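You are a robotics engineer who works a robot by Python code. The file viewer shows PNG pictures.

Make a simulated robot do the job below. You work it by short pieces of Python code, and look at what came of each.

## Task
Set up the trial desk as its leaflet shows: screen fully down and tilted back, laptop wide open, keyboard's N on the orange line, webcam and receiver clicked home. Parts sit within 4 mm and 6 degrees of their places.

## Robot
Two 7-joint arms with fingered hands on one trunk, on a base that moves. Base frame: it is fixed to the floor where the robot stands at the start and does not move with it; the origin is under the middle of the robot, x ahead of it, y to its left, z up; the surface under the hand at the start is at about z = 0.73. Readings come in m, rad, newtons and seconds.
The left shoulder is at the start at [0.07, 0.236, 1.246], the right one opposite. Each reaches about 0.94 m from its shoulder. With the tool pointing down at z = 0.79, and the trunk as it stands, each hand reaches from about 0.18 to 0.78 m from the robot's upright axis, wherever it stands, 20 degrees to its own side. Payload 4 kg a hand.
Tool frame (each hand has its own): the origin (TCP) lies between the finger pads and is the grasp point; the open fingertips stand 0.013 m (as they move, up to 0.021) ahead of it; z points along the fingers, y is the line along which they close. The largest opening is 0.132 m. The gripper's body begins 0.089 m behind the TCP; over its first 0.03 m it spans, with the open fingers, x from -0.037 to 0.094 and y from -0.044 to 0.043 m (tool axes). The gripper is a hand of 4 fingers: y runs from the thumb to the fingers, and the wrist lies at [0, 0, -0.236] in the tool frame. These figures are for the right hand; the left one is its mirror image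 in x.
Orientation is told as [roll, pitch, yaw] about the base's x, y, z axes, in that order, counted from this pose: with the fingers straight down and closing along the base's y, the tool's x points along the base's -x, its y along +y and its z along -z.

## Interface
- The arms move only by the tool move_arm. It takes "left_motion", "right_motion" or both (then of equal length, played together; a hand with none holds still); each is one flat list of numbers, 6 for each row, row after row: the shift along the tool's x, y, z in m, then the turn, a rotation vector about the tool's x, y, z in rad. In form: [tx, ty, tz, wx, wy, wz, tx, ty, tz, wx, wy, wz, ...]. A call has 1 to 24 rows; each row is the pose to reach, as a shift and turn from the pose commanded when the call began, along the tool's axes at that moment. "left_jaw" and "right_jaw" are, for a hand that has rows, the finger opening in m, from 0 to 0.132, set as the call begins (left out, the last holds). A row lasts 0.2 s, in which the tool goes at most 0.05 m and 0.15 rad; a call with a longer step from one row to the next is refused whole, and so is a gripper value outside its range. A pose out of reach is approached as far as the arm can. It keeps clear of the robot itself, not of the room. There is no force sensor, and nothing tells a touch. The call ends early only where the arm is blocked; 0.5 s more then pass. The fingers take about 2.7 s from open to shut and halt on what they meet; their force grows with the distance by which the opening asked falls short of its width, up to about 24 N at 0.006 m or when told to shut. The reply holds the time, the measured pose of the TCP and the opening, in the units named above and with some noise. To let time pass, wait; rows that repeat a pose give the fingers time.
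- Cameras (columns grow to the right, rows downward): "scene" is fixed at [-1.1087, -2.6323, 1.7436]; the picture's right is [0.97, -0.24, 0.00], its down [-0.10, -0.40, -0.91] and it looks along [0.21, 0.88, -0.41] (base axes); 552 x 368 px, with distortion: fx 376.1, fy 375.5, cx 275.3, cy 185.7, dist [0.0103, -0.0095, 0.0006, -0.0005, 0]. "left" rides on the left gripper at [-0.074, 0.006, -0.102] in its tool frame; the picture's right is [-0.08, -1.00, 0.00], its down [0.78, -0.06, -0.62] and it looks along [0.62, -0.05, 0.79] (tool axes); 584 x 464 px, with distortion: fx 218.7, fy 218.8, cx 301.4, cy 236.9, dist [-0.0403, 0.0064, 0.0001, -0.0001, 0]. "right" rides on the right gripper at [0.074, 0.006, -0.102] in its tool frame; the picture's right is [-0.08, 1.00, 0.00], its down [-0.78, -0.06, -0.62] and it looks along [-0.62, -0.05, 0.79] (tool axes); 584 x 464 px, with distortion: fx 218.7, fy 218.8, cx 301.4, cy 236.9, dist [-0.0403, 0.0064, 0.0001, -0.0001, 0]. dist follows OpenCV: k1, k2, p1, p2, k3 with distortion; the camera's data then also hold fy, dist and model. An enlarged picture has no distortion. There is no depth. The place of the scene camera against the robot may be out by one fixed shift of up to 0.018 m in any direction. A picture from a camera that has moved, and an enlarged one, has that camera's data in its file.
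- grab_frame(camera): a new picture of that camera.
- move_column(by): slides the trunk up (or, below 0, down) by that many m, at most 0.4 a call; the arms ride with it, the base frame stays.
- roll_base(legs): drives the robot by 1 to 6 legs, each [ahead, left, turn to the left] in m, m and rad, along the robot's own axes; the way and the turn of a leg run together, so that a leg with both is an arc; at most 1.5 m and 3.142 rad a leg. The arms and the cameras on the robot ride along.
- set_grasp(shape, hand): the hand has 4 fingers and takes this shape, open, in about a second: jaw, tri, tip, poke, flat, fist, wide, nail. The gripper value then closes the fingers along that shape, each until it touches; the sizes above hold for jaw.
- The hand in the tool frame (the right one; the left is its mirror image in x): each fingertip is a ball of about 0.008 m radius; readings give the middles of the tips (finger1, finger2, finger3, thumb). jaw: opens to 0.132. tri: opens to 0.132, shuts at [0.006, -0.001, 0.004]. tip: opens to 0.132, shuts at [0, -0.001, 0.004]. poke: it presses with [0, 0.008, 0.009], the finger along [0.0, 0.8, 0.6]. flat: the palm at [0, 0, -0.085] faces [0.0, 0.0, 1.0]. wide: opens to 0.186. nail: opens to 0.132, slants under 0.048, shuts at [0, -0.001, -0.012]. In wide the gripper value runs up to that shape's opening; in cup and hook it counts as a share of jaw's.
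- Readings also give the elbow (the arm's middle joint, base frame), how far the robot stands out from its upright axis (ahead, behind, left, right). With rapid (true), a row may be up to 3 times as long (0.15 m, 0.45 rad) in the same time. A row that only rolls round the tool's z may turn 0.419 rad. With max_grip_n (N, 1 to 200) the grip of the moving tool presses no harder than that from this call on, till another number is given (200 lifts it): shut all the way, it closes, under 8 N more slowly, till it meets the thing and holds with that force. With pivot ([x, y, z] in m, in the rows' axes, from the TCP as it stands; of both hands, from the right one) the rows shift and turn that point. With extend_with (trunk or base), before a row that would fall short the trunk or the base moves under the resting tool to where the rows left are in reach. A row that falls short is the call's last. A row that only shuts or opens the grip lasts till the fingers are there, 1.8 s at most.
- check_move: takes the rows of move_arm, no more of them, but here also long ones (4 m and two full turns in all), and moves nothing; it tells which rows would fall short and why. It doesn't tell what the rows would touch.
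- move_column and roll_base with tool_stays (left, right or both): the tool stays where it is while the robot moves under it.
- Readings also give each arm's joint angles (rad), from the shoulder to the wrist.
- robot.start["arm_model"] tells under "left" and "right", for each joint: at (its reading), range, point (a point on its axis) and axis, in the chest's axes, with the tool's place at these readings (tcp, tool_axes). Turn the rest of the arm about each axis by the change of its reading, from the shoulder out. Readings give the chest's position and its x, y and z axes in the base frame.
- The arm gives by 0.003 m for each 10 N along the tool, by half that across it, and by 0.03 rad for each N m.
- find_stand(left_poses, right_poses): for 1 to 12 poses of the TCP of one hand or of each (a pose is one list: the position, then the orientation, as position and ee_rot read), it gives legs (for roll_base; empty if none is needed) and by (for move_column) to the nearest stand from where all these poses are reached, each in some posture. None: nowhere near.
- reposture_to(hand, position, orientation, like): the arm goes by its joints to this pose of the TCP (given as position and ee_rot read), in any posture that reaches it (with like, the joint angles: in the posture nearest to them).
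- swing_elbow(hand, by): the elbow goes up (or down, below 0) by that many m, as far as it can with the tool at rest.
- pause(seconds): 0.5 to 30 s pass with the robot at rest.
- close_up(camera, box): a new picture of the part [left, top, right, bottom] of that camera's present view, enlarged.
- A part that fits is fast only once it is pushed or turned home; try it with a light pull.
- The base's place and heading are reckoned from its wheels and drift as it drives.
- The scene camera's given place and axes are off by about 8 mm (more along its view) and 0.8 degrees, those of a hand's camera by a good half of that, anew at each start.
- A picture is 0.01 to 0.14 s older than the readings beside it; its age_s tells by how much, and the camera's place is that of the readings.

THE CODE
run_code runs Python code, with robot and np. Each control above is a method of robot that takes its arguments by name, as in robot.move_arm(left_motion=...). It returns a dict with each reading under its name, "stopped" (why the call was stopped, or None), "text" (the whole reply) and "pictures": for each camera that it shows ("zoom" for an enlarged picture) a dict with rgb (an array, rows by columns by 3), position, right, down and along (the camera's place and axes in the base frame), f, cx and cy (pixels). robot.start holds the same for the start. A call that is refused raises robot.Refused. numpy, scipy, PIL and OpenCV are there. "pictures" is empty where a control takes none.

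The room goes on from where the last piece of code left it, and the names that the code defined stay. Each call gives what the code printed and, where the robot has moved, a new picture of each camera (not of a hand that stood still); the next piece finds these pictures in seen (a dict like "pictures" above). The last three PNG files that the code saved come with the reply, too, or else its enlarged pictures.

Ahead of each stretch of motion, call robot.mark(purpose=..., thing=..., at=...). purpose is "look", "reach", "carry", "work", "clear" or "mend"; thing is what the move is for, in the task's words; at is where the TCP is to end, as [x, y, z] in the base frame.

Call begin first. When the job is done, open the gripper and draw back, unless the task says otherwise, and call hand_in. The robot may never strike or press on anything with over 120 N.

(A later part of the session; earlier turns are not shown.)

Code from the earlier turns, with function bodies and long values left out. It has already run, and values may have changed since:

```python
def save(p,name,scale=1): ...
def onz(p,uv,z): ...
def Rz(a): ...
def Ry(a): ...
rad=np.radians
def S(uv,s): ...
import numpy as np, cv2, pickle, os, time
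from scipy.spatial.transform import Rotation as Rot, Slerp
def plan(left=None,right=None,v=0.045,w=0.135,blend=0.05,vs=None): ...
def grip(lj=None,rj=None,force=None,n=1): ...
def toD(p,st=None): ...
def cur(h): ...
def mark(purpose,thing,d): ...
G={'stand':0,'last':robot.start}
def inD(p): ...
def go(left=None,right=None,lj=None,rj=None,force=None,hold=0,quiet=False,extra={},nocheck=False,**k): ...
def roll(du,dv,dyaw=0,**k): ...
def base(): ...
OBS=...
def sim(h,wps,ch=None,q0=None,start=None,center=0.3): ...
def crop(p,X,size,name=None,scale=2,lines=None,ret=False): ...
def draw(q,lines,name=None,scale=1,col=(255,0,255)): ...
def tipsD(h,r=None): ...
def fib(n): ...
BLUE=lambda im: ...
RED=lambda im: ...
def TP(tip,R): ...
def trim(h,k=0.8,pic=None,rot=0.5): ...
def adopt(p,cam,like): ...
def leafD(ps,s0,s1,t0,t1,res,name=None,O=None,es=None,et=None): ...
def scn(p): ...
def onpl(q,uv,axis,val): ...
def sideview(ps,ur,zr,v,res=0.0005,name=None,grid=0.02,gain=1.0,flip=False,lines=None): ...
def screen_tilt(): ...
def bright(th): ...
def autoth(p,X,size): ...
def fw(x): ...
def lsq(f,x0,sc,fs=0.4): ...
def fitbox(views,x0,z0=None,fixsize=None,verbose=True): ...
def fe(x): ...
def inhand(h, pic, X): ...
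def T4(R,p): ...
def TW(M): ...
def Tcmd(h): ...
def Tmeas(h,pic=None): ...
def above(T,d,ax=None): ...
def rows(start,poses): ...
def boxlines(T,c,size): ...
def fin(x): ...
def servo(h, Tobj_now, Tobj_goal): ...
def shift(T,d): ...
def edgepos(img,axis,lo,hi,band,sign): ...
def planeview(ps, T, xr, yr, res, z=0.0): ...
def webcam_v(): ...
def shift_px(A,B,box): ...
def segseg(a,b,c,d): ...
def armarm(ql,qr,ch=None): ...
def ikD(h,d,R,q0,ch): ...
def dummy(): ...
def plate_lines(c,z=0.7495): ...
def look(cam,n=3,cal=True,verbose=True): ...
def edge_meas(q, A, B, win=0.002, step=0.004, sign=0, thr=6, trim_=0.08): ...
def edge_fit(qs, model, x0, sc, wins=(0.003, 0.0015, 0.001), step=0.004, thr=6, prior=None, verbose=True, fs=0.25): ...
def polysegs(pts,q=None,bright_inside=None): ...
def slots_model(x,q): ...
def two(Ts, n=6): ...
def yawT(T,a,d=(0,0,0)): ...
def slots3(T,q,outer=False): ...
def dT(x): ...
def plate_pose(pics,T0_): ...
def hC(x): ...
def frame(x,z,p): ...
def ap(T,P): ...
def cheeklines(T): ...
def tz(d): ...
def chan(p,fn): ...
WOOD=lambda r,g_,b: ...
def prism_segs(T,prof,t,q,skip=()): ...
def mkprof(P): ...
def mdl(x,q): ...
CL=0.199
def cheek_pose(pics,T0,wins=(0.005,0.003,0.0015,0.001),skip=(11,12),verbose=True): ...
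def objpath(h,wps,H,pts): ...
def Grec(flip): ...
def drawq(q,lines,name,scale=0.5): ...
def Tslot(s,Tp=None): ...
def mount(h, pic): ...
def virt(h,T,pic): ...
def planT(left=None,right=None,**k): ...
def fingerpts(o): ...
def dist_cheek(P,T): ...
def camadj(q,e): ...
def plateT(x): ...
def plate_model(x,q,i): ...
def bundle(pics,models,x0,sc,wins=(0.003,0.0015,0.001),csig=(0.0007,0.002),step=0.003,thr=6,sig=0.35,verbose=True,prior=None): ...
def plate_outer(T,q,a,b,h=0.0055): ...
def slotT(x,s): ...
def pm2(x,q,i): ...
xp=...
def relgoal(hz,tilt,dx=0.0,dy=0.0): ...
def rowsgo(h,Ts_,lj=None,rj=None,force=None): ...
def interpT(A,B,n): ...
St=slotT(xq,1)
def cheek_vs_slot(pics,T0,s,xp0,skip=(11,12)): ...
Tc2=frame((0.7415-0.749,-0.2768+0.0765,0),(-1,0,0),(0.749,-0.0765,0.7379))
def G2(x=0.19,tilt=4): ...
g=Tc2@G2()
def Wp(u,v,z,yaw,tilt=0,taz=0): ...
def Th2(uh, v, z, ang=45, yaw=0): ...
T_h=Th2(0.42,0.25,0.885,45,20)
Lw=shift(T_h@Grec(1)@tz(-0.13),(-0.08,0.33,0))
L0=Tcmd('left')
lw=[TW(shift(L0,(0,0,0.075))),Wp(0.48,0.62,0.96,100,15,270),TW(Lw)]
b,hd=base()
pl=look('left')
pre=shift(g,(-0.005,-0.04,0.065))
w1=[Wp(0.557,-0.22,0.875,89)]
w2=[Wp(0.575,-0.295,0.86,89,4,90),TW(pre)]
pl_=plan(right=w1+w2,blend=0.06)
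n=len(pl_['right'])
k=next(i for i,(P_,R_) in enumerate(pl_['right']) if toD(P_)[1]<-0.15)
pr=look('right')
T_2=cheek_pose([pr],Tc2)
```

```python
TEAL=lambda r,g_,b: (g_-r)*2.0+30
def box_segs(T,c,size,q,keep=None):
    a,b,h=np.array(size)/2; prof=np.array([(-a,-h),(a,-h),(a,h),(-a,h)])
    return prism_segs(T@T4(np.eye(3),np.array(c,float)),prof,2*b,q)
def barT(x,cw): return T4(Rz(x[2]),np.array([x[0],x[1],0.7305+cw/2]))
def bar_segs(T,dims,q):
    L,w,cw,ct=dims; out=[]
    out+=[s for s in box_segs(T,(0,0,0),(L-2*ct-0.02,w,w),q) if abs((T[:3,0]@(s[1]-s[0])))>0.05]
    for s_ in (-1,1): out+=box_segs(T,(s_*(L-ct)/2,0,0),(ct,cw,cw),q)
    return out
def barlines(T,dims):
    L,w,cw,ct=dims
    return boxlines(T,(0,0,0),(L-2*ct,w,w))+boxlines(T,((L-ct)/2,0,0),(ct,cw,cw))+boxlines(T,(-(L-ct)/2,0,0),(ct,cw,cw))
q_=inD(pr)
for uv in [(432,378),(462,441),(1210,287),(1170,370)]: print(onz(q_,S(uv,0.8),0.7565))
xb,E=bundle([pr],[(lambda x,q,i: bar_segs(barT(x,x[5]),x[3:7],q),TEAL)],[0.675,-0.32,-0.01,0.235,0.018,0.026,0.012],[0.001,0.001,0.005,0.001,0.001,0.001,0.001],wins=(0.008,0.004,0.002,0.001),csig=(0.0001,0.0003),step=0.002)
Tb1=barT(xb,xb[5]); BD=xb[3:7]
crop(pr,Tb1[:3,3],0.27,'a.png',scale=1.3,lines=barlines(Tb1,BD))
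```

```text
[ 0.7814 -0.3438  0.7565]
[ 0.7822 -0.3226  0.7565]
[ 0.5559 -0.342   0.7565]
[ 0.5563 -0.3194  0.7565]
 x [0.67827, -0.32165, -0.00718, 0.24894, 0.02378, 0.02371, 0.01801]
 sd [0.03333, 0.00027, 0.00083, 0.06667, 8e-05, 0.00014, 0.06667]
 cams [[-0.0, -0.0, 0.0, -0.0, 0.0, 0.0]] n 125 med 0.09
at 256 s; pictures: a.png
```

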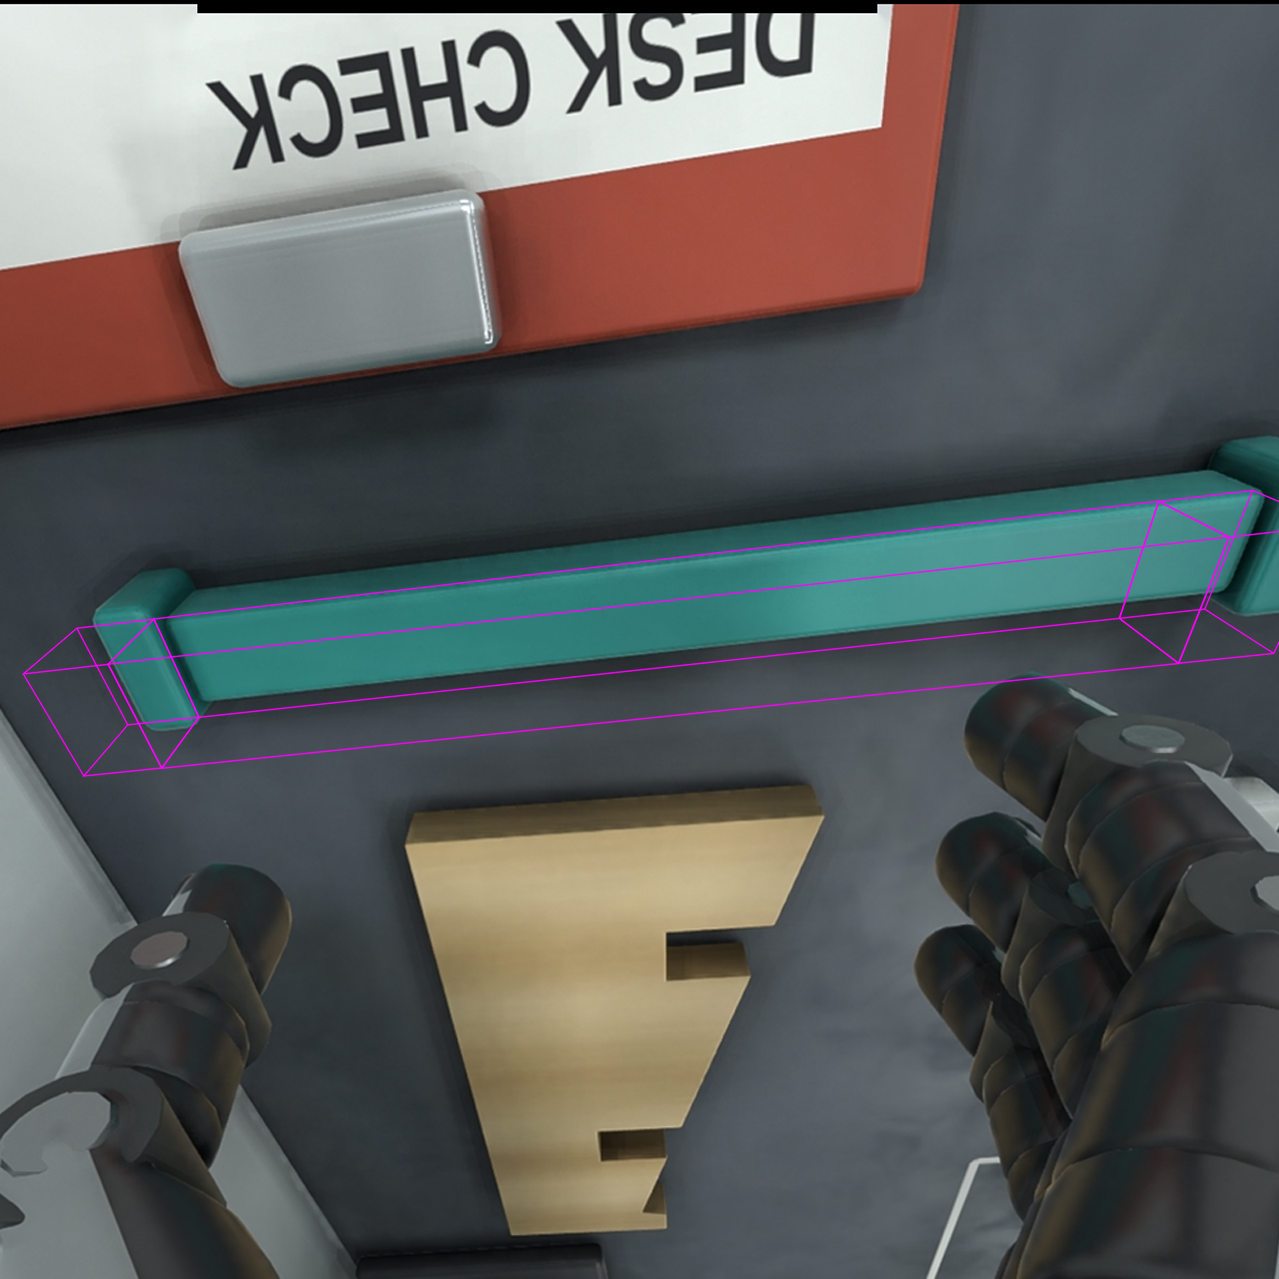

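```python
xb,E=bundle([pr],[(lambda x,q,i: bar_segs(barT(x,x[5]),x[3:7],q),TEAL)],[0.669,-0.331,-0.007,0.228,0.018,0.025,0.010],[0.001,0.001,0.005,0.001,0.001,0.001,0.001],wins=(0.003,0.002,0.001),csig=(0.0001,0.0003),step=0.002)
Tb1=barT(xb,xb[5]); BD=xb[3:7]
crop(pr,Tb1[:3,3],0.3,'b.png',scale=1.1,lines=barlines(Tb1,BD))
T_2f=frame(T_2[:3,0]*[1,1,0],T_2[:3,2]*[1,1,0],(T_2[0,3],T_2[1,3],0.7379))
g2=T_2f@G2(0.191,4); g2[:3,3]+=T_2f[:3,2]*0.001; g2[2,3]=0.7448; print(g2[:3,3])
Tg=servo('right',Tmeas('right',pr),g2)
sim('right',[TW(shift(Tg,(0,-0.004,0.03))),TW(Tg)])
go(right=[TW(shift(Tg,(0,-0.004,0.03))),TW(Tg)],rj=0.124,v=0.025)
print(np.round(ap(np.linalg.inv(T_2f),tipsD('right')),4))
```

```text
x [0.66867, -0.33092, -0.00804, 0.22858, 0.01703, 0.02447, 0.00998]
 sd [0.00013, 0.00012, 0.00039, 0.00017, 5e-05, 5e-05, 9e-05]
 cams [[-0.0, 0.0, 0.0, 0.0, -0.0, -0.0]] n 263 med 0.11
[ 0.6903 -0.2674  0.7448]
  worst 0.0000 minmargin 0.25 [ 1.39  0.68 -1.81  1.04 -1.18  0.12 -1.14] elbow [ 0.43 -0.34  1.16] j5 [ 0.68 -0.28  1.06]
  clearance {'screen': (0.027, 'wrist'), 'leaflet': (0.092, 'fore'), 'wall': (0.1, 'hand'), 'desk': (0.091, 'cam')}
right t=257.7 desk=[ 0.6895 -0.2661  0.747 ] err_mm=[0.9 0.1 1.8] err_mrad=[ 3. -4.  3.] grip=0.1246 j=[ 1.56  0.65 -2.15  1.14 -0.98  0.28 -0.98] elbow=[ 0.44 -0.34  1.19]
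[[ 0.2122  0.0025  0.1207]
 [ 0.1897  0.0038  0.1213]
 [ 0.1673  0.005   0.1212]
 [ 0.1891  0.005  -0.0203]]
at 258 s; pictures: scene, right, b.png
```

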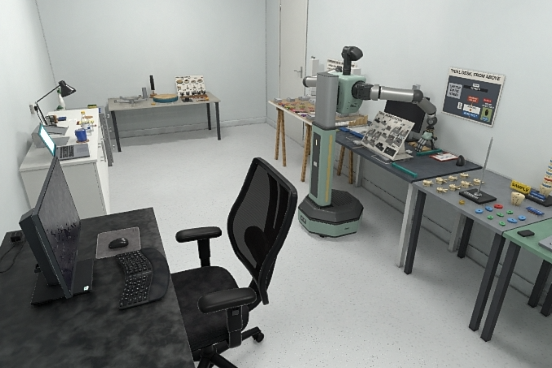

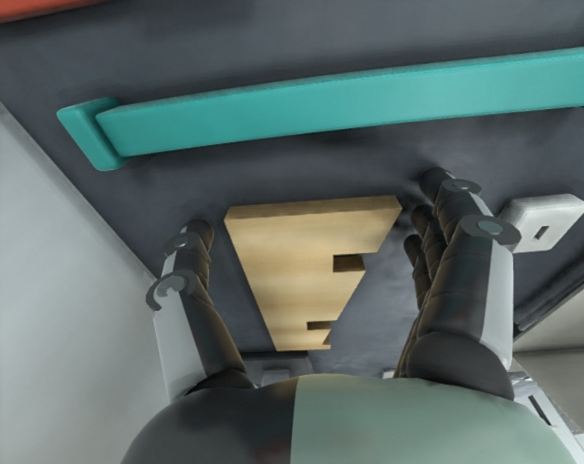

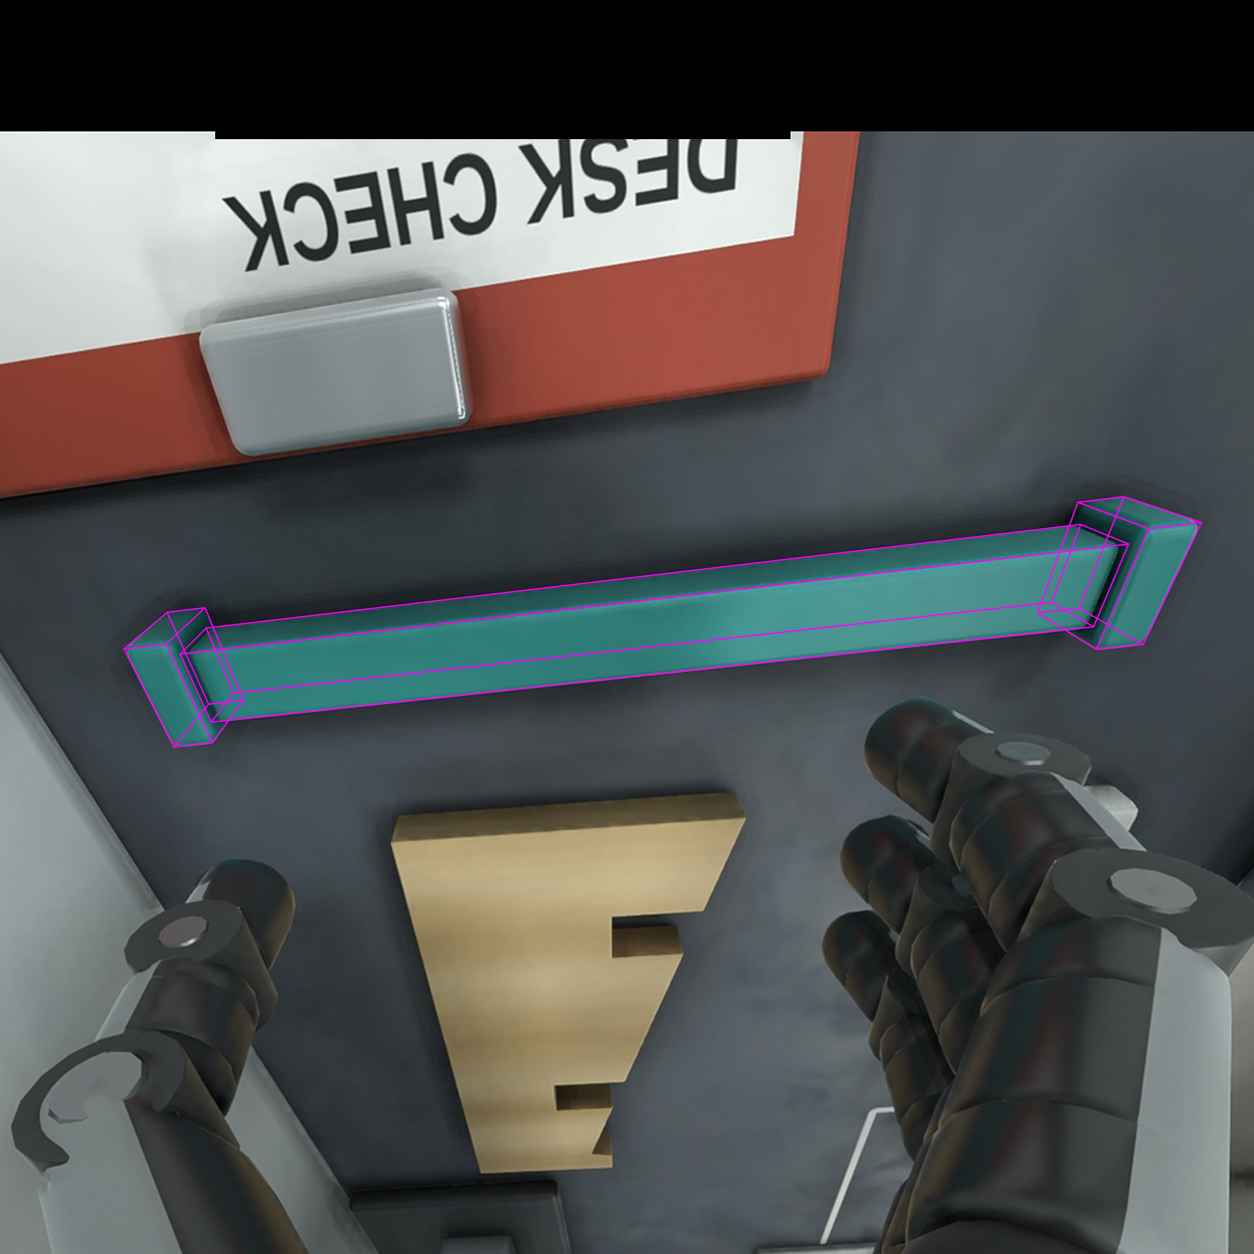

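```python
rowsgo('right',[shift(Tcmd('right'),(0,-0.002,-0.0018))])
grip(rj=0.082,force=24,n=2)
print(np.round(ap(np.linalg.inv(T_2f),tipsD('right')),4))
pr=look('right')
T_a=cheek_pose([pr],T_2f,wins=(0.008,0.005,0.003,0.0015,0.001)); H=np.linalg.inv(Tmeas('right',pr))@T_a
print(np.round(ap(np.linalg.inv(T_a),tipsD('right')),4))
draw(pr,cheeklines(T_a),'a.png',0.8)
```

```text
right t=258.0 desk=[ 0.6908 -0.2662  0.7444] err_mm=[1.8 2.1 1. ] err_mrad=[ 3. -4.  3.] grip=0.1246 j=[ 1.56  0.65 -2.15  1.13 -0.98  0.28 -0.98] elbow=[ 0.44 -0.34  1.19]
right t=259.5 desk=[ 0.6898 -0.2669  0.7458] err_mm=[1.  1.2 2.4] err_mrad=[-3.  2.  5.] grip=0.0979 j=[ 1.56  0.65 -2.15  1.12 -0.98  0.29 -0.98] elbow=[ 0.44 -0.34  1.2 ]
[[ 0.2131  0.0016  0.1061]
 [ 0.1907  0.0026  0.1097]
 [ 0.1667  0.0039  0.1021]
 [ 0.191   0.0031 -0.0136]]
pic 64 right n 0 [] e [0. 0. 0. 0. 0. 0.] stand [203.6   1.8   3. ] z 0.7305
edgefit [-0.0018 -0.0004 -0.0001  0.004   0.01   -0.0009] n 195 inl 194 median 0.03
  cheek [ 0.7481 -0.0766  0.7375] xyz deg [ 90.23   0.05 -91.58]
[[ 0.2138  0.0026  0.1083]
 [ 0.1914  0.0036  0.1116]
 [ 0.1674  0.0049  0.1039]
 [ 0.1929  0.0036 -0.0116]]
at 260 s; pictures: scene, right, z.png, a.png
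```

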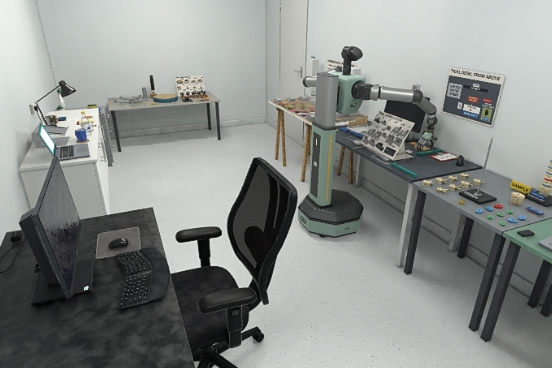

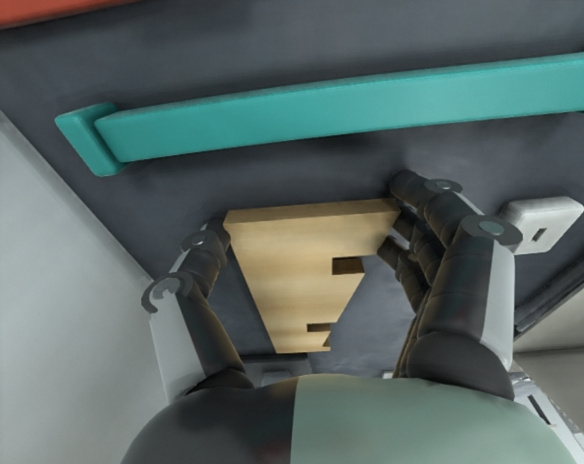

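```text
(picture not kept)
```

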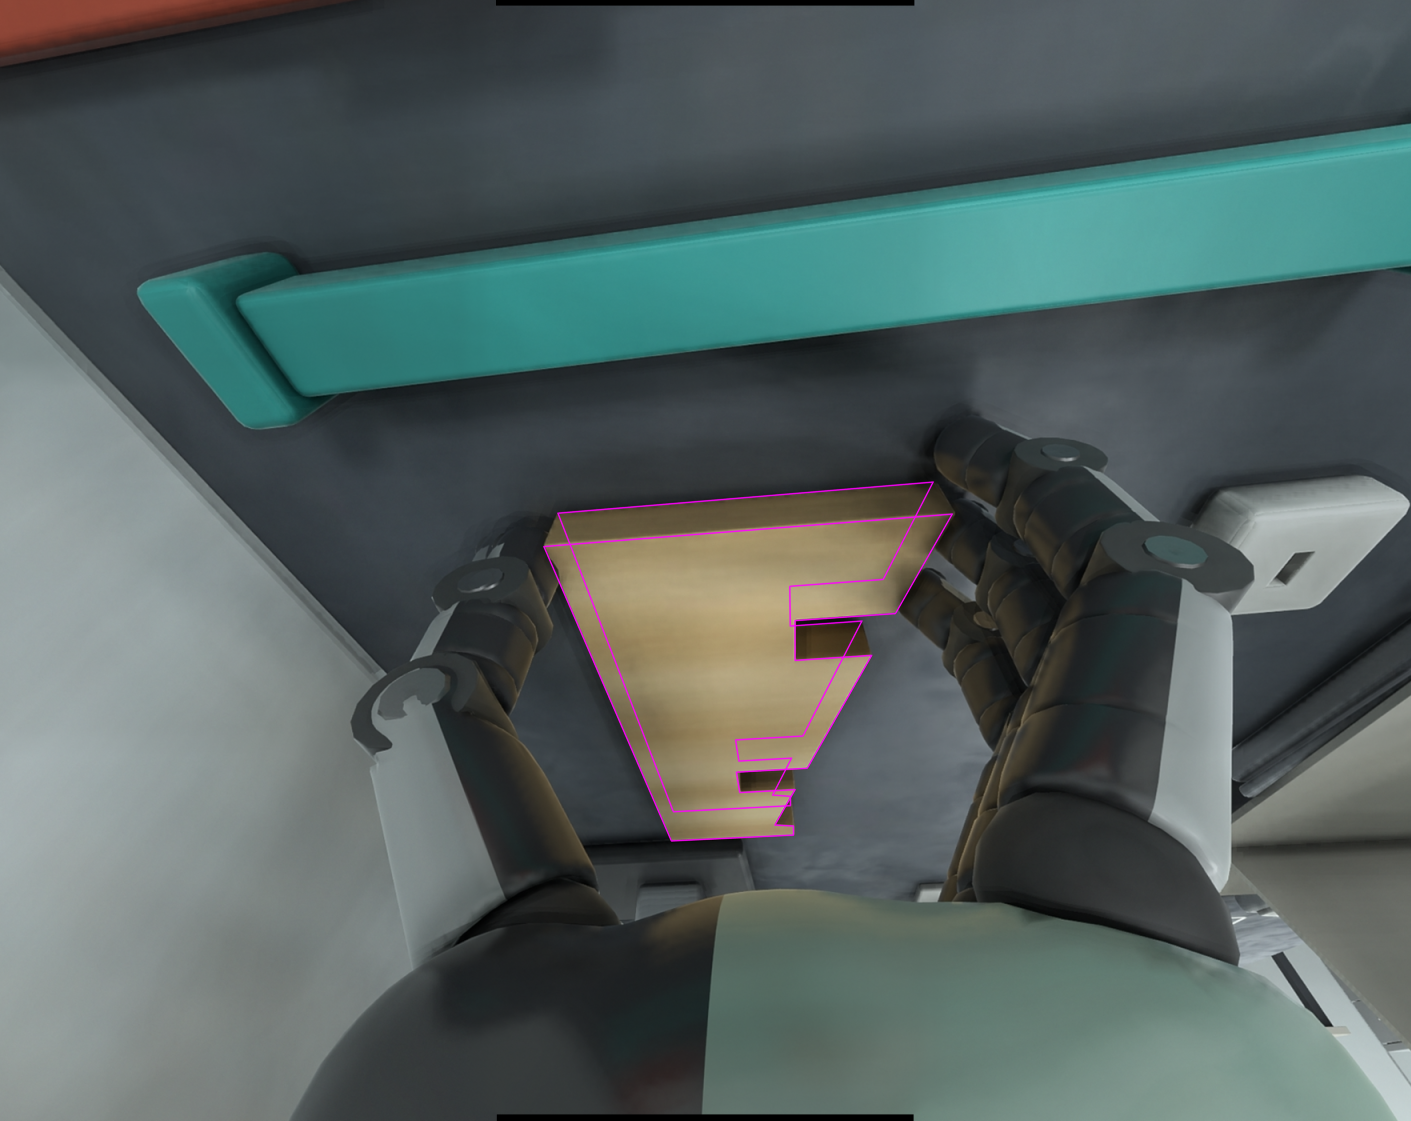

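```python
mark('carry','wooden cheek 2',(T_h@G2())[:3,3])
go(right=[TW(shift(Tcmd('right'),(-0.003,-0.004,0.032)))],v=0.018)
pr=look('right')
T_b=cheek_pose([pr],Tmeas('right',pr)@H,wins=(0.012,0.008,0.005,0.003,0.0015,0.001))
H2=np.linalg.inv(Tmeas('right',pr))@T_b
print(np.round(ap(np.linalg.inv(T_b),tipsD('right')),4))
draw(pr,cheeklines(T_b),'a.png',0.8)
```

```text
right t=260.6 desk=[ 0.6879 -0.2729  0.7764] err_mm=[ 2.4 -0.4  1. ] err_mrad=[-2. -4.  5.] grip=0.0840 j=[ 1.62  0.7  -2.14  1.2  -1.03  0.28 -0.98] elbow=[ 0.43 -0.35  1.21]
pic 65 right n 0 [] e [0. 0. 0. 0. 0. 0.] stand [203.6   1.8   3. ] z 0.7305
edgefit [ 0.002  -0.0164  0.0034 -0.0044 -0.006   0.0876] n 174 inl 172 median 0.03
  cheek [ 0.7429 -0.0845  0.752 ] xyz deg [ 90.33  -4.97 -91.93]
[[ 0.2135  0.0002  0.0885]
 [ 0.191   0.0028  0.1072]
 [ 0.1672  0.0063  0.0996]
 [ 0.1909  0.0041 -0.0092]]
at 261 s; pictures: scene, right, z.png, a.png
```

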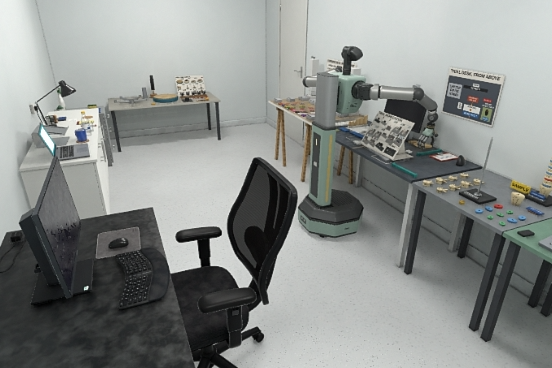

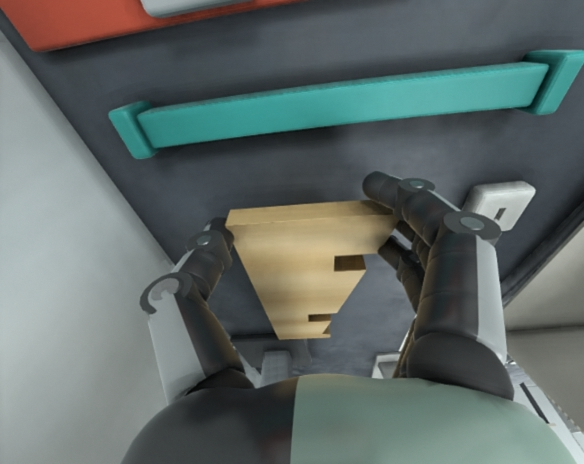

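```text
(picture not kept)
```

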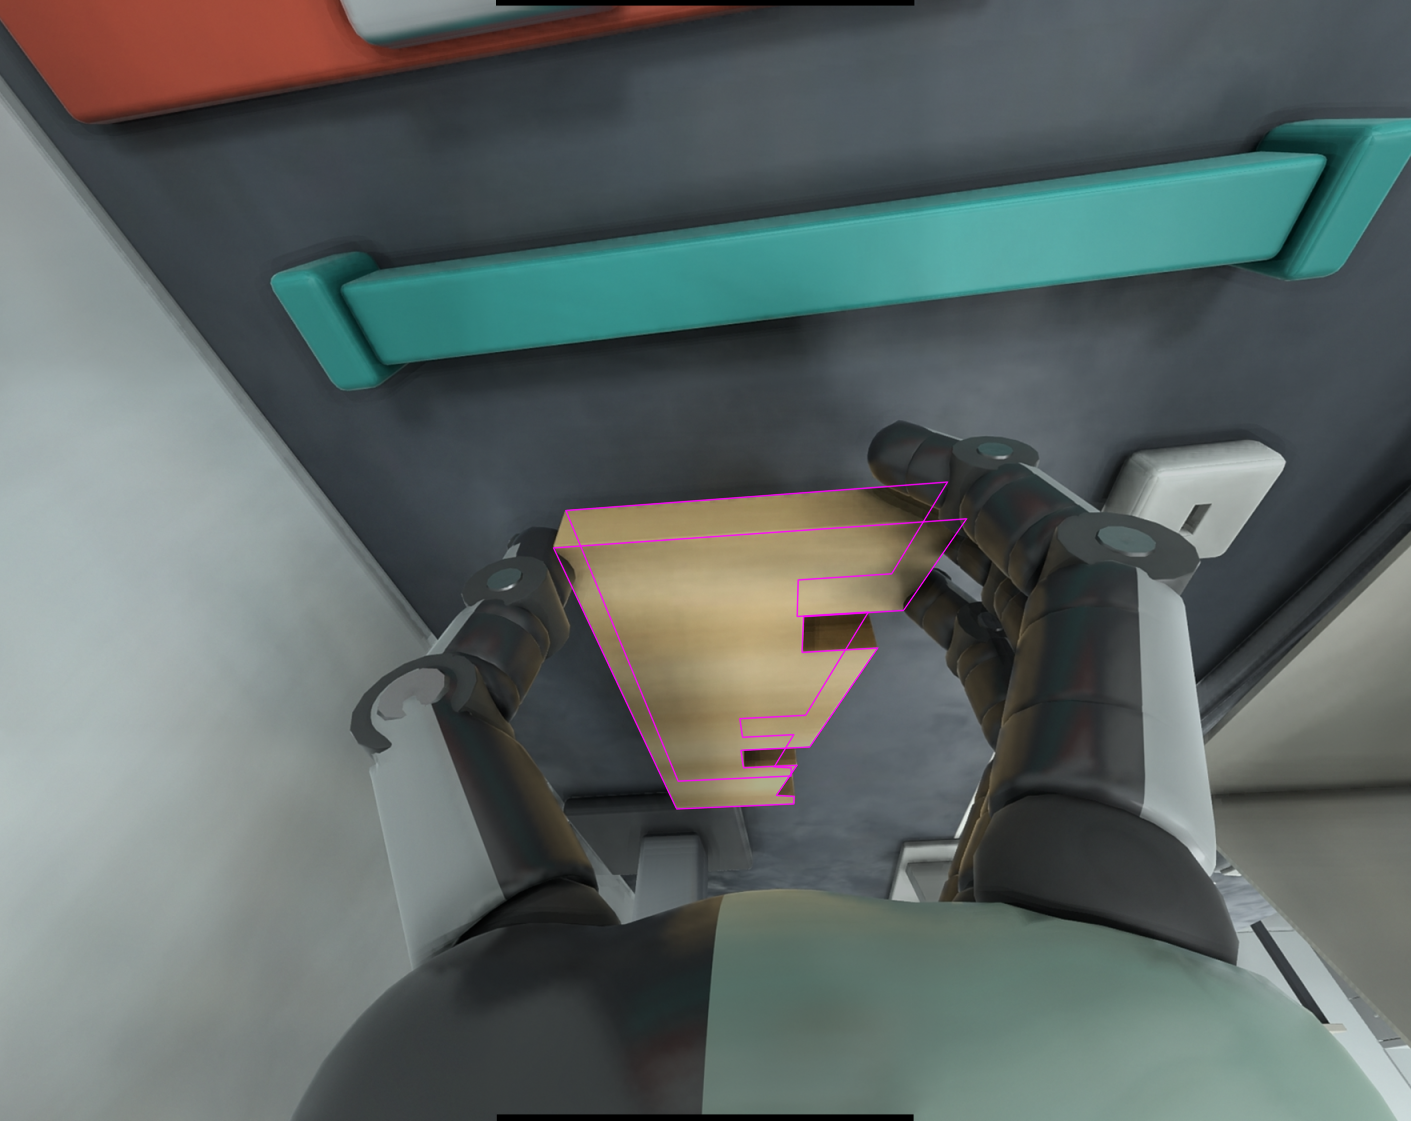

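```python
from scipy.spatial import cKDTree
def objclear(o):
    out={}
    for k,v in OBS.items():
        d,_=cKDTree(v).query(o.reshape(-1,3)); out[k]=round(float(d.min()),3)
    return out
ptsC=np.array([(x,y,z) for x in np.linspace(0,CL,11) for y in (-0.0075,0.0075) for z in (0,hC(max(x,0.014))+ (0.01 if x<0.02 else 0))])
T_h=Th2(0.415,0.255,0.885,45,20)
Th_tcp=T_h@np.linalg.inv(H2); print(np.round(Th_tcp,3))
wa=[Wp(0.66,-0.285,0.79,88,9,90),Wp(0.556,-0.285,0.805,88,12,90)]
wb=[Wp(0.552,-0.15,0.90,88,14,90),Wp(0.535,0.10,0.93,80,22,95),Wp(0.49,0.22,0.925,50,35,105),TW(Th_tcp)]
o=objpath('right',wa+wb,H2,ptsC); print(objclear(o)); print(np.round(o[:,:,2].min(1),3))
dm=np.min(np.linalg.norm(o[:,:,None,:]-tipsD('left')[None,None],axis=-1),axis=(1,2)); print('to left tips',np.round(dm,3))
sim('right',wa+wb)
go(right=wa,v=0.03)
pr=look('right')
T_b=cheek_pose([pr],Tmeas('right',pr)@H2,wins=(0.008,0.005,0.003,0.0015,0.001))
H3=np.linalg.inv(Tmeas('right',pr))@T_b; print('creep deg',np.degrees(Rot.from_matrix((np.linalg.inv(H2)@H3)[:3,:3]).as_rotvec()))
print(np.round(ap(np.linalg.inv(T_b),tipsD('right')),4))
```

```text
[[-0.966 -0.241 -0.097  0.412]
 [-0.237  0.661  0.712  0.284]
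 [-0.107  0.71  -0.695  0.925]
 [ 0.     0.     0.     1.   ]]
{'screen': 0.036, 'column': 0.079, 'leaflet': 0.086}
[0.755 0.775 0.782 0.797 0.822 0.847 0.871 0.885 0.891 0.895 0.9   0.904 0.907 0.904 0.899 0.894 0.89  0.887 0.884 0.882 0.881 0.88  0.88 ]
to left tips [0.578 0.564 0.549 0.523 0.479 0.436 0.392 0.348 0.305 0.263 0.222 0.184 0.147 0.137 0.134 0.135 0.133 0.127 0.12  0.113 0.107 0.099 0.097]
  worst 0.0000 minmargin 0.22 [ 1.28  0.29 -1.51  2.04 -0.86 -0.22  1.27] elbow [ 0.47 -0.22  1.12] j5 [0.46 0.06 1.14]
  clearance {'screen': (0.025, 'fore'), 'leaflet': (0.035, 'cam'), 'wall': (0.102, 'hand')}
right t=262.5 desk=[ 0.5566 -0.2847  0.8072] err_mm=[0.5 0.4 2.2] err_mrad=[-2. -2.  5.] grip=0.0846 j=[ 1.72  1.14 -2.11  1.74 -1.05  0.17 -0.95] elbow=[ 0.32 -0.45  1.23]
pic 66 right n 11 ['holdu1', 'holdv0', 'standu1'] e [ 0.5 -0.3 -0.6  0.5  0.2  0.4] stand [203.4   1.6   2.9] z 0.7305
edgefit [ 0.0127 -0.0692  0.0064 -0.0205  0.0409  0.357 ] n 104 inl 100 median 0.02
  cheek [ 0.6051 -0.1029  0.7401] xyz deg [ 88.44 -17.28 -89.08]
creep deg [-1.1719  2.3423 20.4542]
[[ 0.2077 -0.007   0.0971]
 [ 0.1877  0.0034  0.1097]
 [ 0.1687  0.0157  0.0961]
 [ 0.193   0.0061 -0.0066]]
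at 263 s; pictures: scene, right, z.png
```

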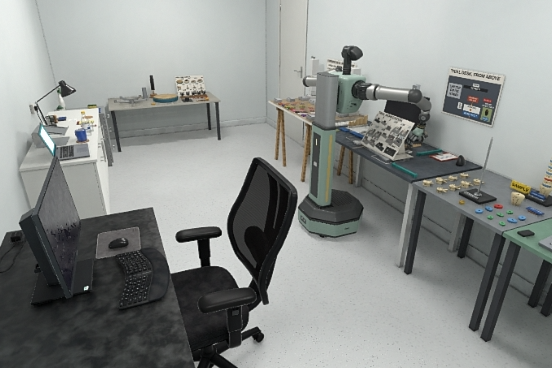

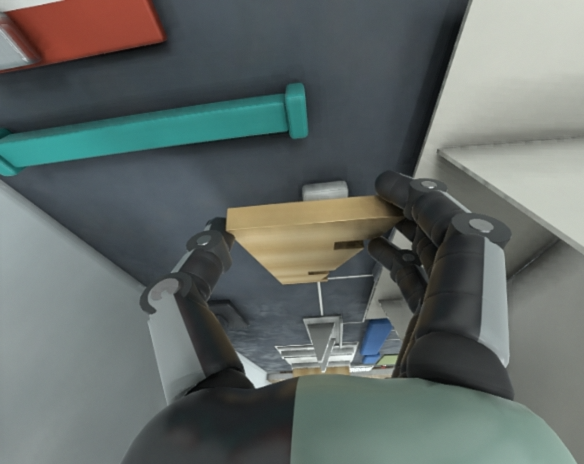

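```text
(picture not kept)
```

```python
mark('mend','wooden cheek 2',(0.556,-0.19,0.75))
go(right=[Wp(0.556,-0.255,0.785,88,17,90),Wp(0.556,-0.205,0.765,88,19,90),Wp(0.556,-0.19,0.7505,88,18,90)],v=0.022)
pr=look('right')
Tg0=frame((0.016,-1,0.02),(-1,0,0),(0.605,0.0,0.738))
T_b=cheek_pose([pr],Tg0,wins=(0.012,0.008,0.005,0.003,0.0015,0.001))
draw(pr,cheeklines(T_b),'a.png',0.8)
```

```text
right t=264.7 desk=[ 0.5578 -0.1913  0.7514] err_mm=[ 2.  -1.   0.9] err_mrad=[ 0. -2.  2.] grip=0.0822 j=[ 1.57  1.   -2.1   1.76 -0.83  0.14 -0.81] elbow=[ 0.36 -0.43  1.2 ]
pic 67 right n 9 ['holdu0', 'holdv0', 'standu0'] e [ 0.2  0.2 -0.3 -0.2  0.2  0.7] stand [203.6   1.7   2.7] z 0.7304
edgefit [ 0.0017  0.002  -0.0049  0.0424 -0.0311  0.0009] n 189 inl 189 median 0.03
  cheek [ 0.6099 -0.0015  0.74  ] xyz deg [ 92.45  -1.16 -90.87]
at 265 s; pictures: scene, right, z.png, a.png
```

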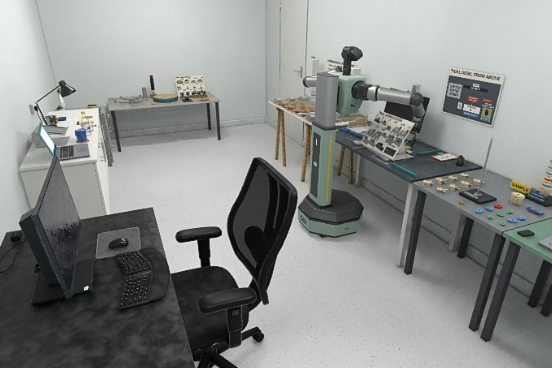

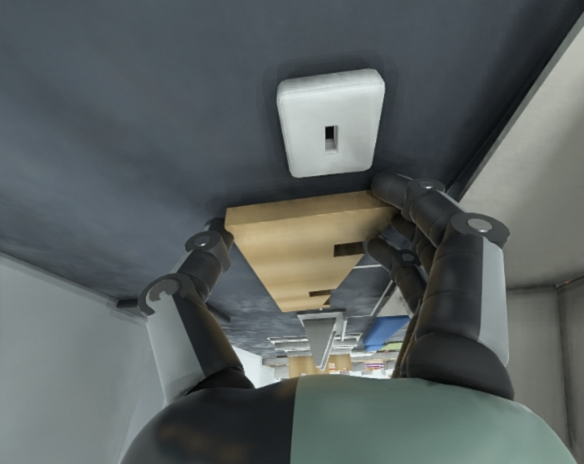

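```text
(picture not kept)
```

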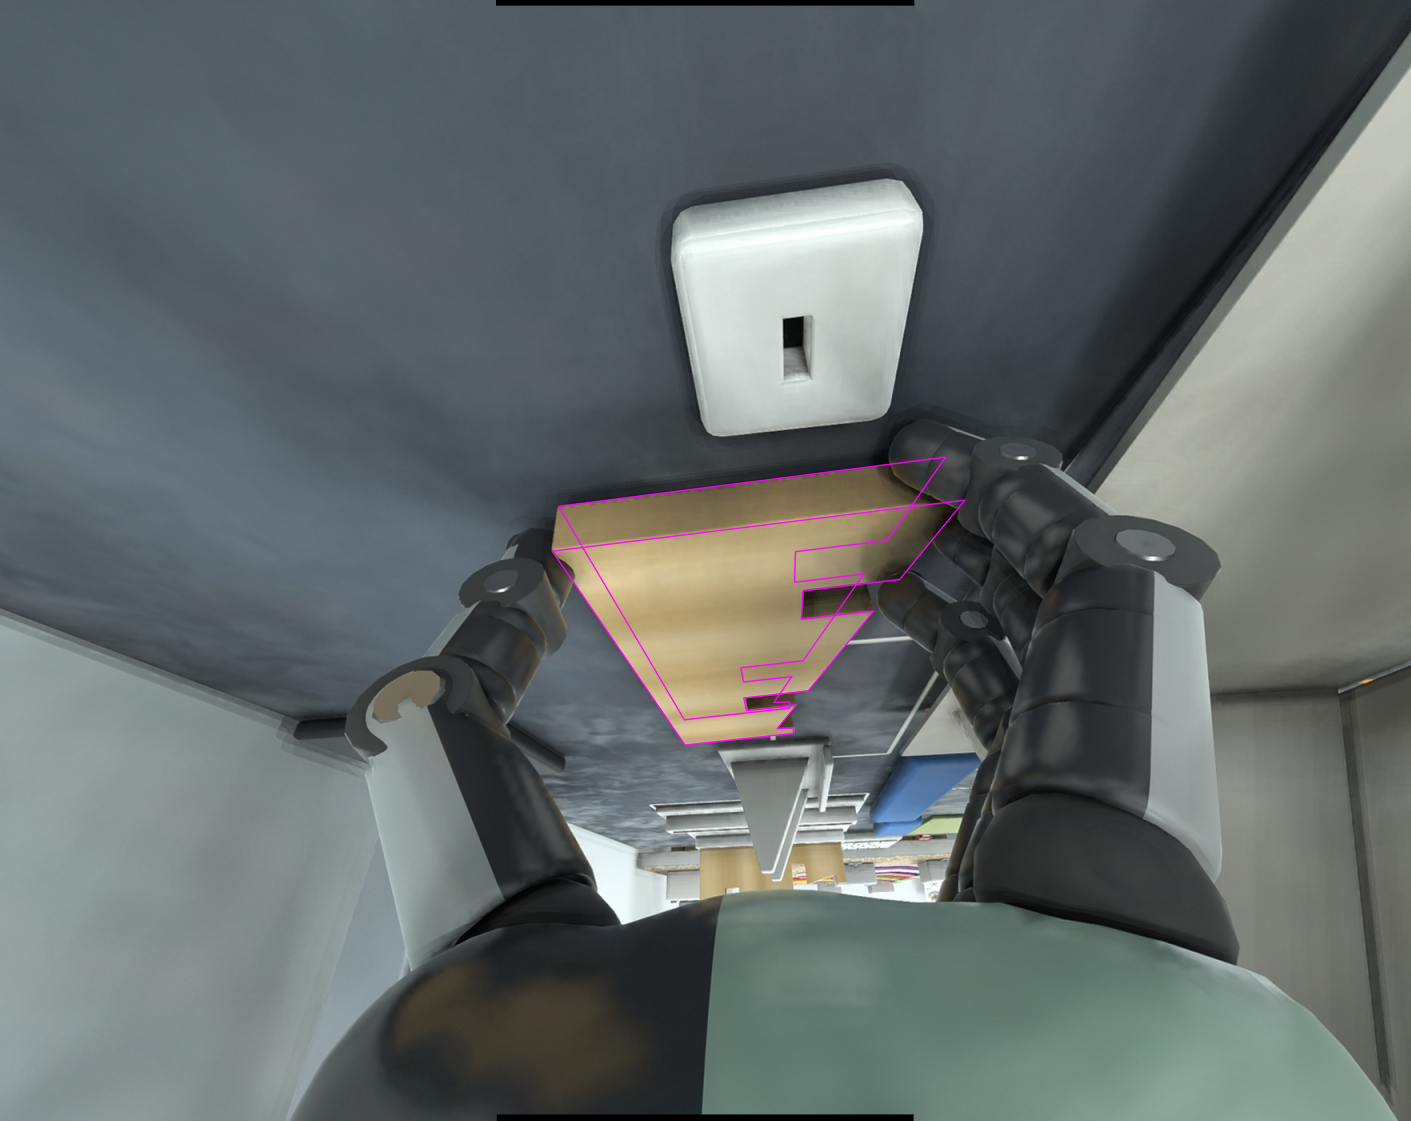

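```python
grip(rj=0.112,n=1)
T_2f=frame(T_b[:3,0]*[1,1,0],T_b[:3,2]*[1,1,0],(T_b[0,3],T_b[1,3],0.7379))
def G2b(x=0.098,yaw=0):
    R_=np.c_[(1,0,0),(0,0,1),(0,-1,0)].astype(float); R_=Ry(rad(-yaw))@R_
    return T4(R_,np.array([x,0.0062,hC(x)/2]))
g3=T_2f@G2b(0.101,6); print(np.round(g3,3))
Tg=servo('right',Tmeas('right',pr),g3)
go(right=[TW(shift(Tcmd('right'),(0.002,0.01,0.012))),TW(shift(Tg,(0,-0.01,0.014)))],rj=0.106,v=0.03)
pr=look('right')
T_b=cheek_pose([pr],T_2f,wins=(0.005,0.003,0.0015,0.001))
print(np.round(ap(np.linalg.inv(T_b),tipsD('right')),4))
```

```text
right t=266.6 desk=[ 0.5577 -0.1911  0.7515] err_mm=[ 2.1 -0.9  1. ] err_mrad=[-3. -5.  3.] grip=0.1118 j=[ 1.57  1.   -2.1   1.76 -0.83  0.13 -0.81] elbow=[ 0.36 -0.43  1.2 ]
[[-0.12  -0.993  0.     0.57 ]
 [-0.993  0.12   0.    -0.102]
 [ 0.     0.    -1.     0.744]
 [ 0.     0.     0.     1.   ]]
right t=268.3 desk=[ 0.5692 -0.1107  0.7566] err_mm=[1.  0.9 0.5] err_mrad=[-2. -2. -3.] grip=0.1048 j=[ 1.58  0.63 -2.05  1.77 -1.1  -0.09 -0.33] elbow=[ 0.44 -0.33  1.2 ]
pic 68 right n 6 ['holdu1', 'holdv0', 'holdv1', 'numu0'] e [0.3 0.9 0.3 0.1 0.6 0.5] stand [203.5   1.8   2.5] z 0.7304
edgefit [ 0.0011 -0.0007 -0.0002 -0.0051 -0.0018 -0.0025] n 210 inl 210 median 0.05
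  cheek [ 0.6101 -0.0027  0.7372] xyz deg [ 89.71   0.14 -90.97]
[[ 0.1247  0.0144  0.1024]
 [ 0.1021  0.0141  0.0996]
 [ 0.0784  0.0137  0.0975]
 [ 0.1145  0.0151 -0.0217]]
at 268 s; pictures: scene, right, z.png
```

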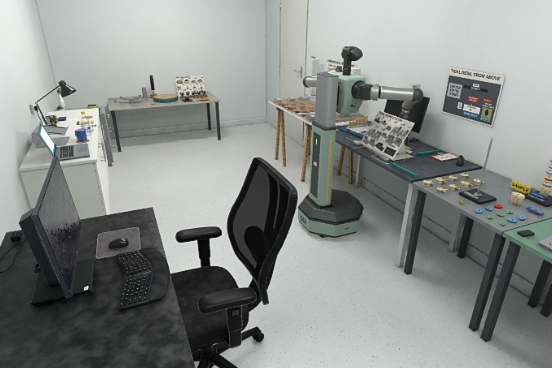

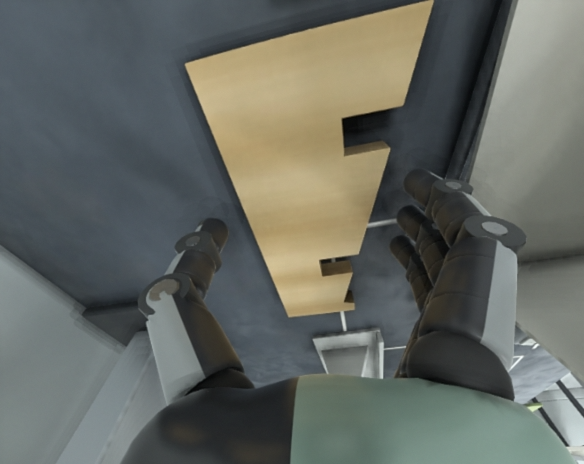

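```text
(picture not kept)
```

```python
Tg=shift(Tcmd('right'),(0,0.003,-0.0135))
go(right=[TW(Tg)],v=0.012)
grip(rj=0.06,force=22,n=2)
print(np.round(ap(np.linalg.inv(T_b),tipsD('right')),4))
mark('carry','wooden cheek 2',(0.5,0.28,0.93))
Ta=Tmeas('right',pr); H=np.linalg.inv(Ta)@T_b
go(right=[TW(shift(Tcmd('right'),(-0.008,0,0.045)))],v=0.025)
pr=look('right')
T_b=cheek_pose([pr],Tmeas('right',pr)@H,wins=(0.008,0.005,0.003,0.0015,0.001))
H2=np.linalg.inv(Tmeas('right',pr))@T_b
print(np.round(ap(np.linalg.inv(T_b),tipsD('right')),4)); print(np.round(np.linalg.inv(H2),4))
```

```text
right t=269.1 desk=[ 0.5669 -0.1084  0.7428] err_mm=[-1.  -0.6  0.2] err_mrad=[-2. -2. -1.] grip=0.1048 j=[ 1.57  0.61 -2.08  1.75 -1.06 -0.09 -0.33] elbow=[ 0.44 -0.32  1.2 ]
right t=270.0 desk=[ 0.5669 -0.1084  0.743 ] err_mm=[-1.  -0.6  0.4] err_mrad=[-3.  2.  0.] grip=0.0798 j=[ 1.57  0.61 -2.08  1.75 -1.06 -0.09 -0.33] elbow=[ 0.44 -0.32  1.2 ]
[[ 0.1242  0.0007  0.0901]
 [ 0.1015  0.0001  0.0844]
 [ 0.0798  0.0007  0.0808]
 [ 0.1117  0.0022 -0.0098]]
right t=270.9 desk=[ 0.5606 -0.1071  0.7871] err_mm=[ 0.4  1.1 -0.5] err_mrad=[-2. -3. -2.] grip=0.0511 j=[ 1.64  0.65 -2.04  1.85 -1.14 -0.06 -0.27] elbow=[ 0.44 -0.33  1.22]
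pic 69 right n 7 ['holdu1', 'holdv0', 'holdv1', 'standv0'] e [-0.5 -0.6 -0.5  1.1 -1.4 -0.5] stand [203.5   1.4   2.9] z 0.7305
edgefit [ 0.0008 -0.0205 -0.0105 -0.1999 -0.1151  0.0766] n 23 inl 13 median 0.40
  cheek [ 0.6158 -0.0049  0.7601] xyz deg [ 78.87  -4.87 -97.27]
[[ 0.1324 -0.0036  0.0773]
 [ 0.1113 -0.0028  0.0772]
 [ 0.0877 -0.001   0.0777]
 [ 0.1097  0.0129  0.0115]]
[[ 0.9962  0.0009 -0.0865  0.1119]
 [-0.0847 -0.1938 -0.9774  0.0089]
 [-0.0177  0.981  -0.193   0.0429]
 [ 0.      0.      0.      1.    ]]
at 271 s; pictures: scene, right, z.png
```

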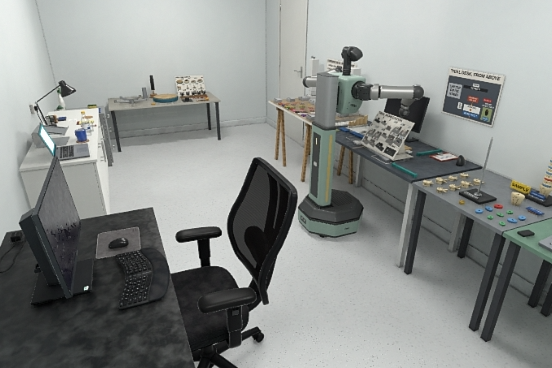

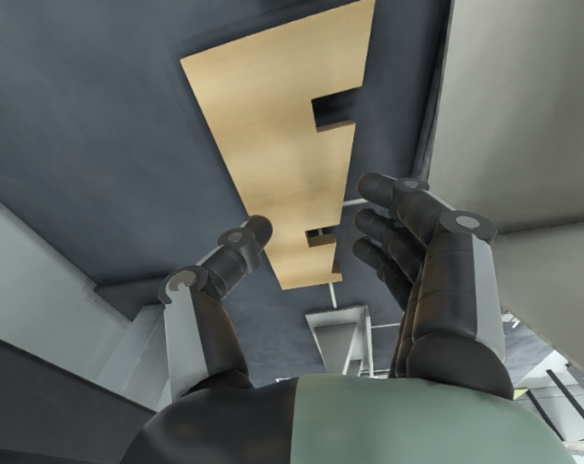

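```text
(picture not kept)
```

```python
T_b=cheek_pose([pr],T_2f,wins=(0.008,0.005,0.003,0.0015,0.001))
T_2f=frame(T_b[:3,0]*[1,1,0],T_b[:3,2]*[1,1,0],(T_b[0,3],T_b[1,3],0.7379))
g3=T_2f@G2b(0.107,6); g3[2,3]=0.7448
Tg=servo('right',Tmeas('right',pr),g3)
mark('mend','wooden cheek 2',g3[:3,3])
rowsgo('right',[Tcmd('right')]*2+interpT(Tcmd('right'),Tg,4),rj=0.102)
print(np.round(ap(np.linalg.inv(T_2f),tipsD('right')),4))
```

```text
edgefit [ 0.0026 -0.0003  0.0007 -0.0035  0.0364 -0.    ] n 207 inl 207 median 0.04
  cheek [ 0.6092 -0.0041  0.7376] xyz deg [ 89.8    0.01 -88.78]
right t=273.7 desk=[ 0.5704 -0.1116  0.7462] err_mm=[0.2 0.  0.3] err_mrad=[-2.  1.  4.] grip=0.1014 j=[ 1.57  0.61 -2.07  1.74 -1.08 -0.08 -0.39] elbow=[ 0.44 -0.33  1.2 ]
[[ 0.1234  0.003   0.1027]
 [ 0.1018  0.0027  0.0991]
 [ 0.0784  0.0026  0.0977]
 [ 0.1128  0.0042 -0.0196]]
at 274 s; pictures: scene, right
```

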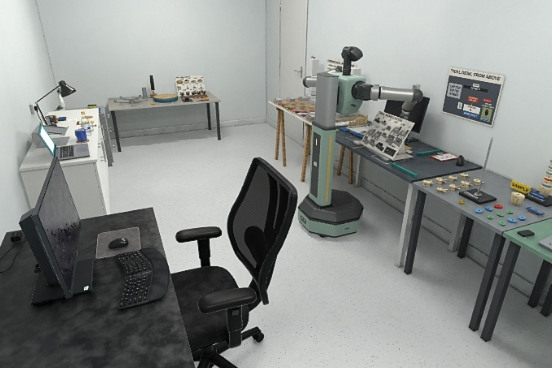

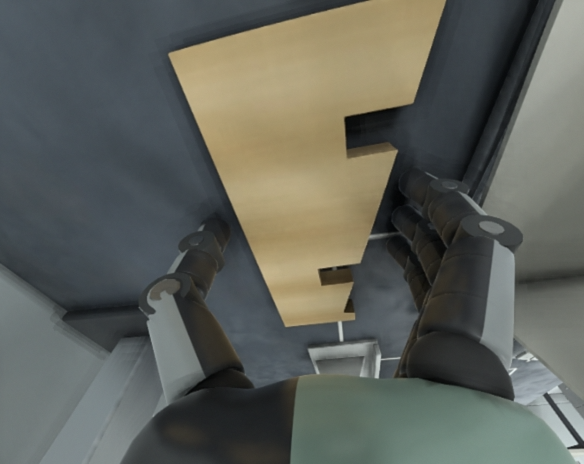

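```python
T0_=shift(Tcmd('right'),(0,0,-0.001))
rowsgo('right',[T0_]*6,rj=0.06,force=24)
print(np.round(ap(np.linalg.inv(T_2f),tipsD('right')),4))
print(G['last']['text'][:600])
```

```text
right t=275.9 desk=[ 0.5701 -0.1125  0.7452] err_mm=[ 0.1 -1.   0.3] err_mrad=[-2. -4.  5.] grip=0.0732 j=[ 1.57  0.61 -2.07  1.74 -1.08 -0.09 -0.39] elbow=[ 0.44 -0.33  1.2 ]
[[ 0.1263  0.0026  0.0895]
 [ 0.1032  0.002   0.084 ]
 [ 0.0806  0.0021  0.0777]
 [ 0.1125  0.0036 -0.0069]]
t: 275.9
left_position: [0.374, 0.4995, 1.0194]
left_ee_rot: [-0.78, 0.0, 0.557]
left_grip_width: 0.0418
left_shape: jaw
left_fingertips: [[-0.0236, 0.0294, 0.0045], [-0.0003, 0.0289, 0.0052], [0.0231, 0.0295, 0.0052], [0.0002, -0.0298, 0.0031]]
left_joint angles: [2.251, 1.834, -1.96, 2.22, -1.274, 0.555, -2.185]
left_elbow: [-0.0279, 0.6762, 1.1656]
right_position: [0.5825, 0.0079, 0.7452]
right_ee_rot: [0.0, 0.0, 1.698]
right_grip_width: 0.0732
right_shape: jaw
right_fingertips: [[0.0233, 0.0461, 0.0047], [-0.0002, 0.0428, 0.0053], [-0.0233, 0.0388, 0.0052], [0.0002, -0.0485, 0.0037]]
right
at 276 s; pictures: scene, right
```

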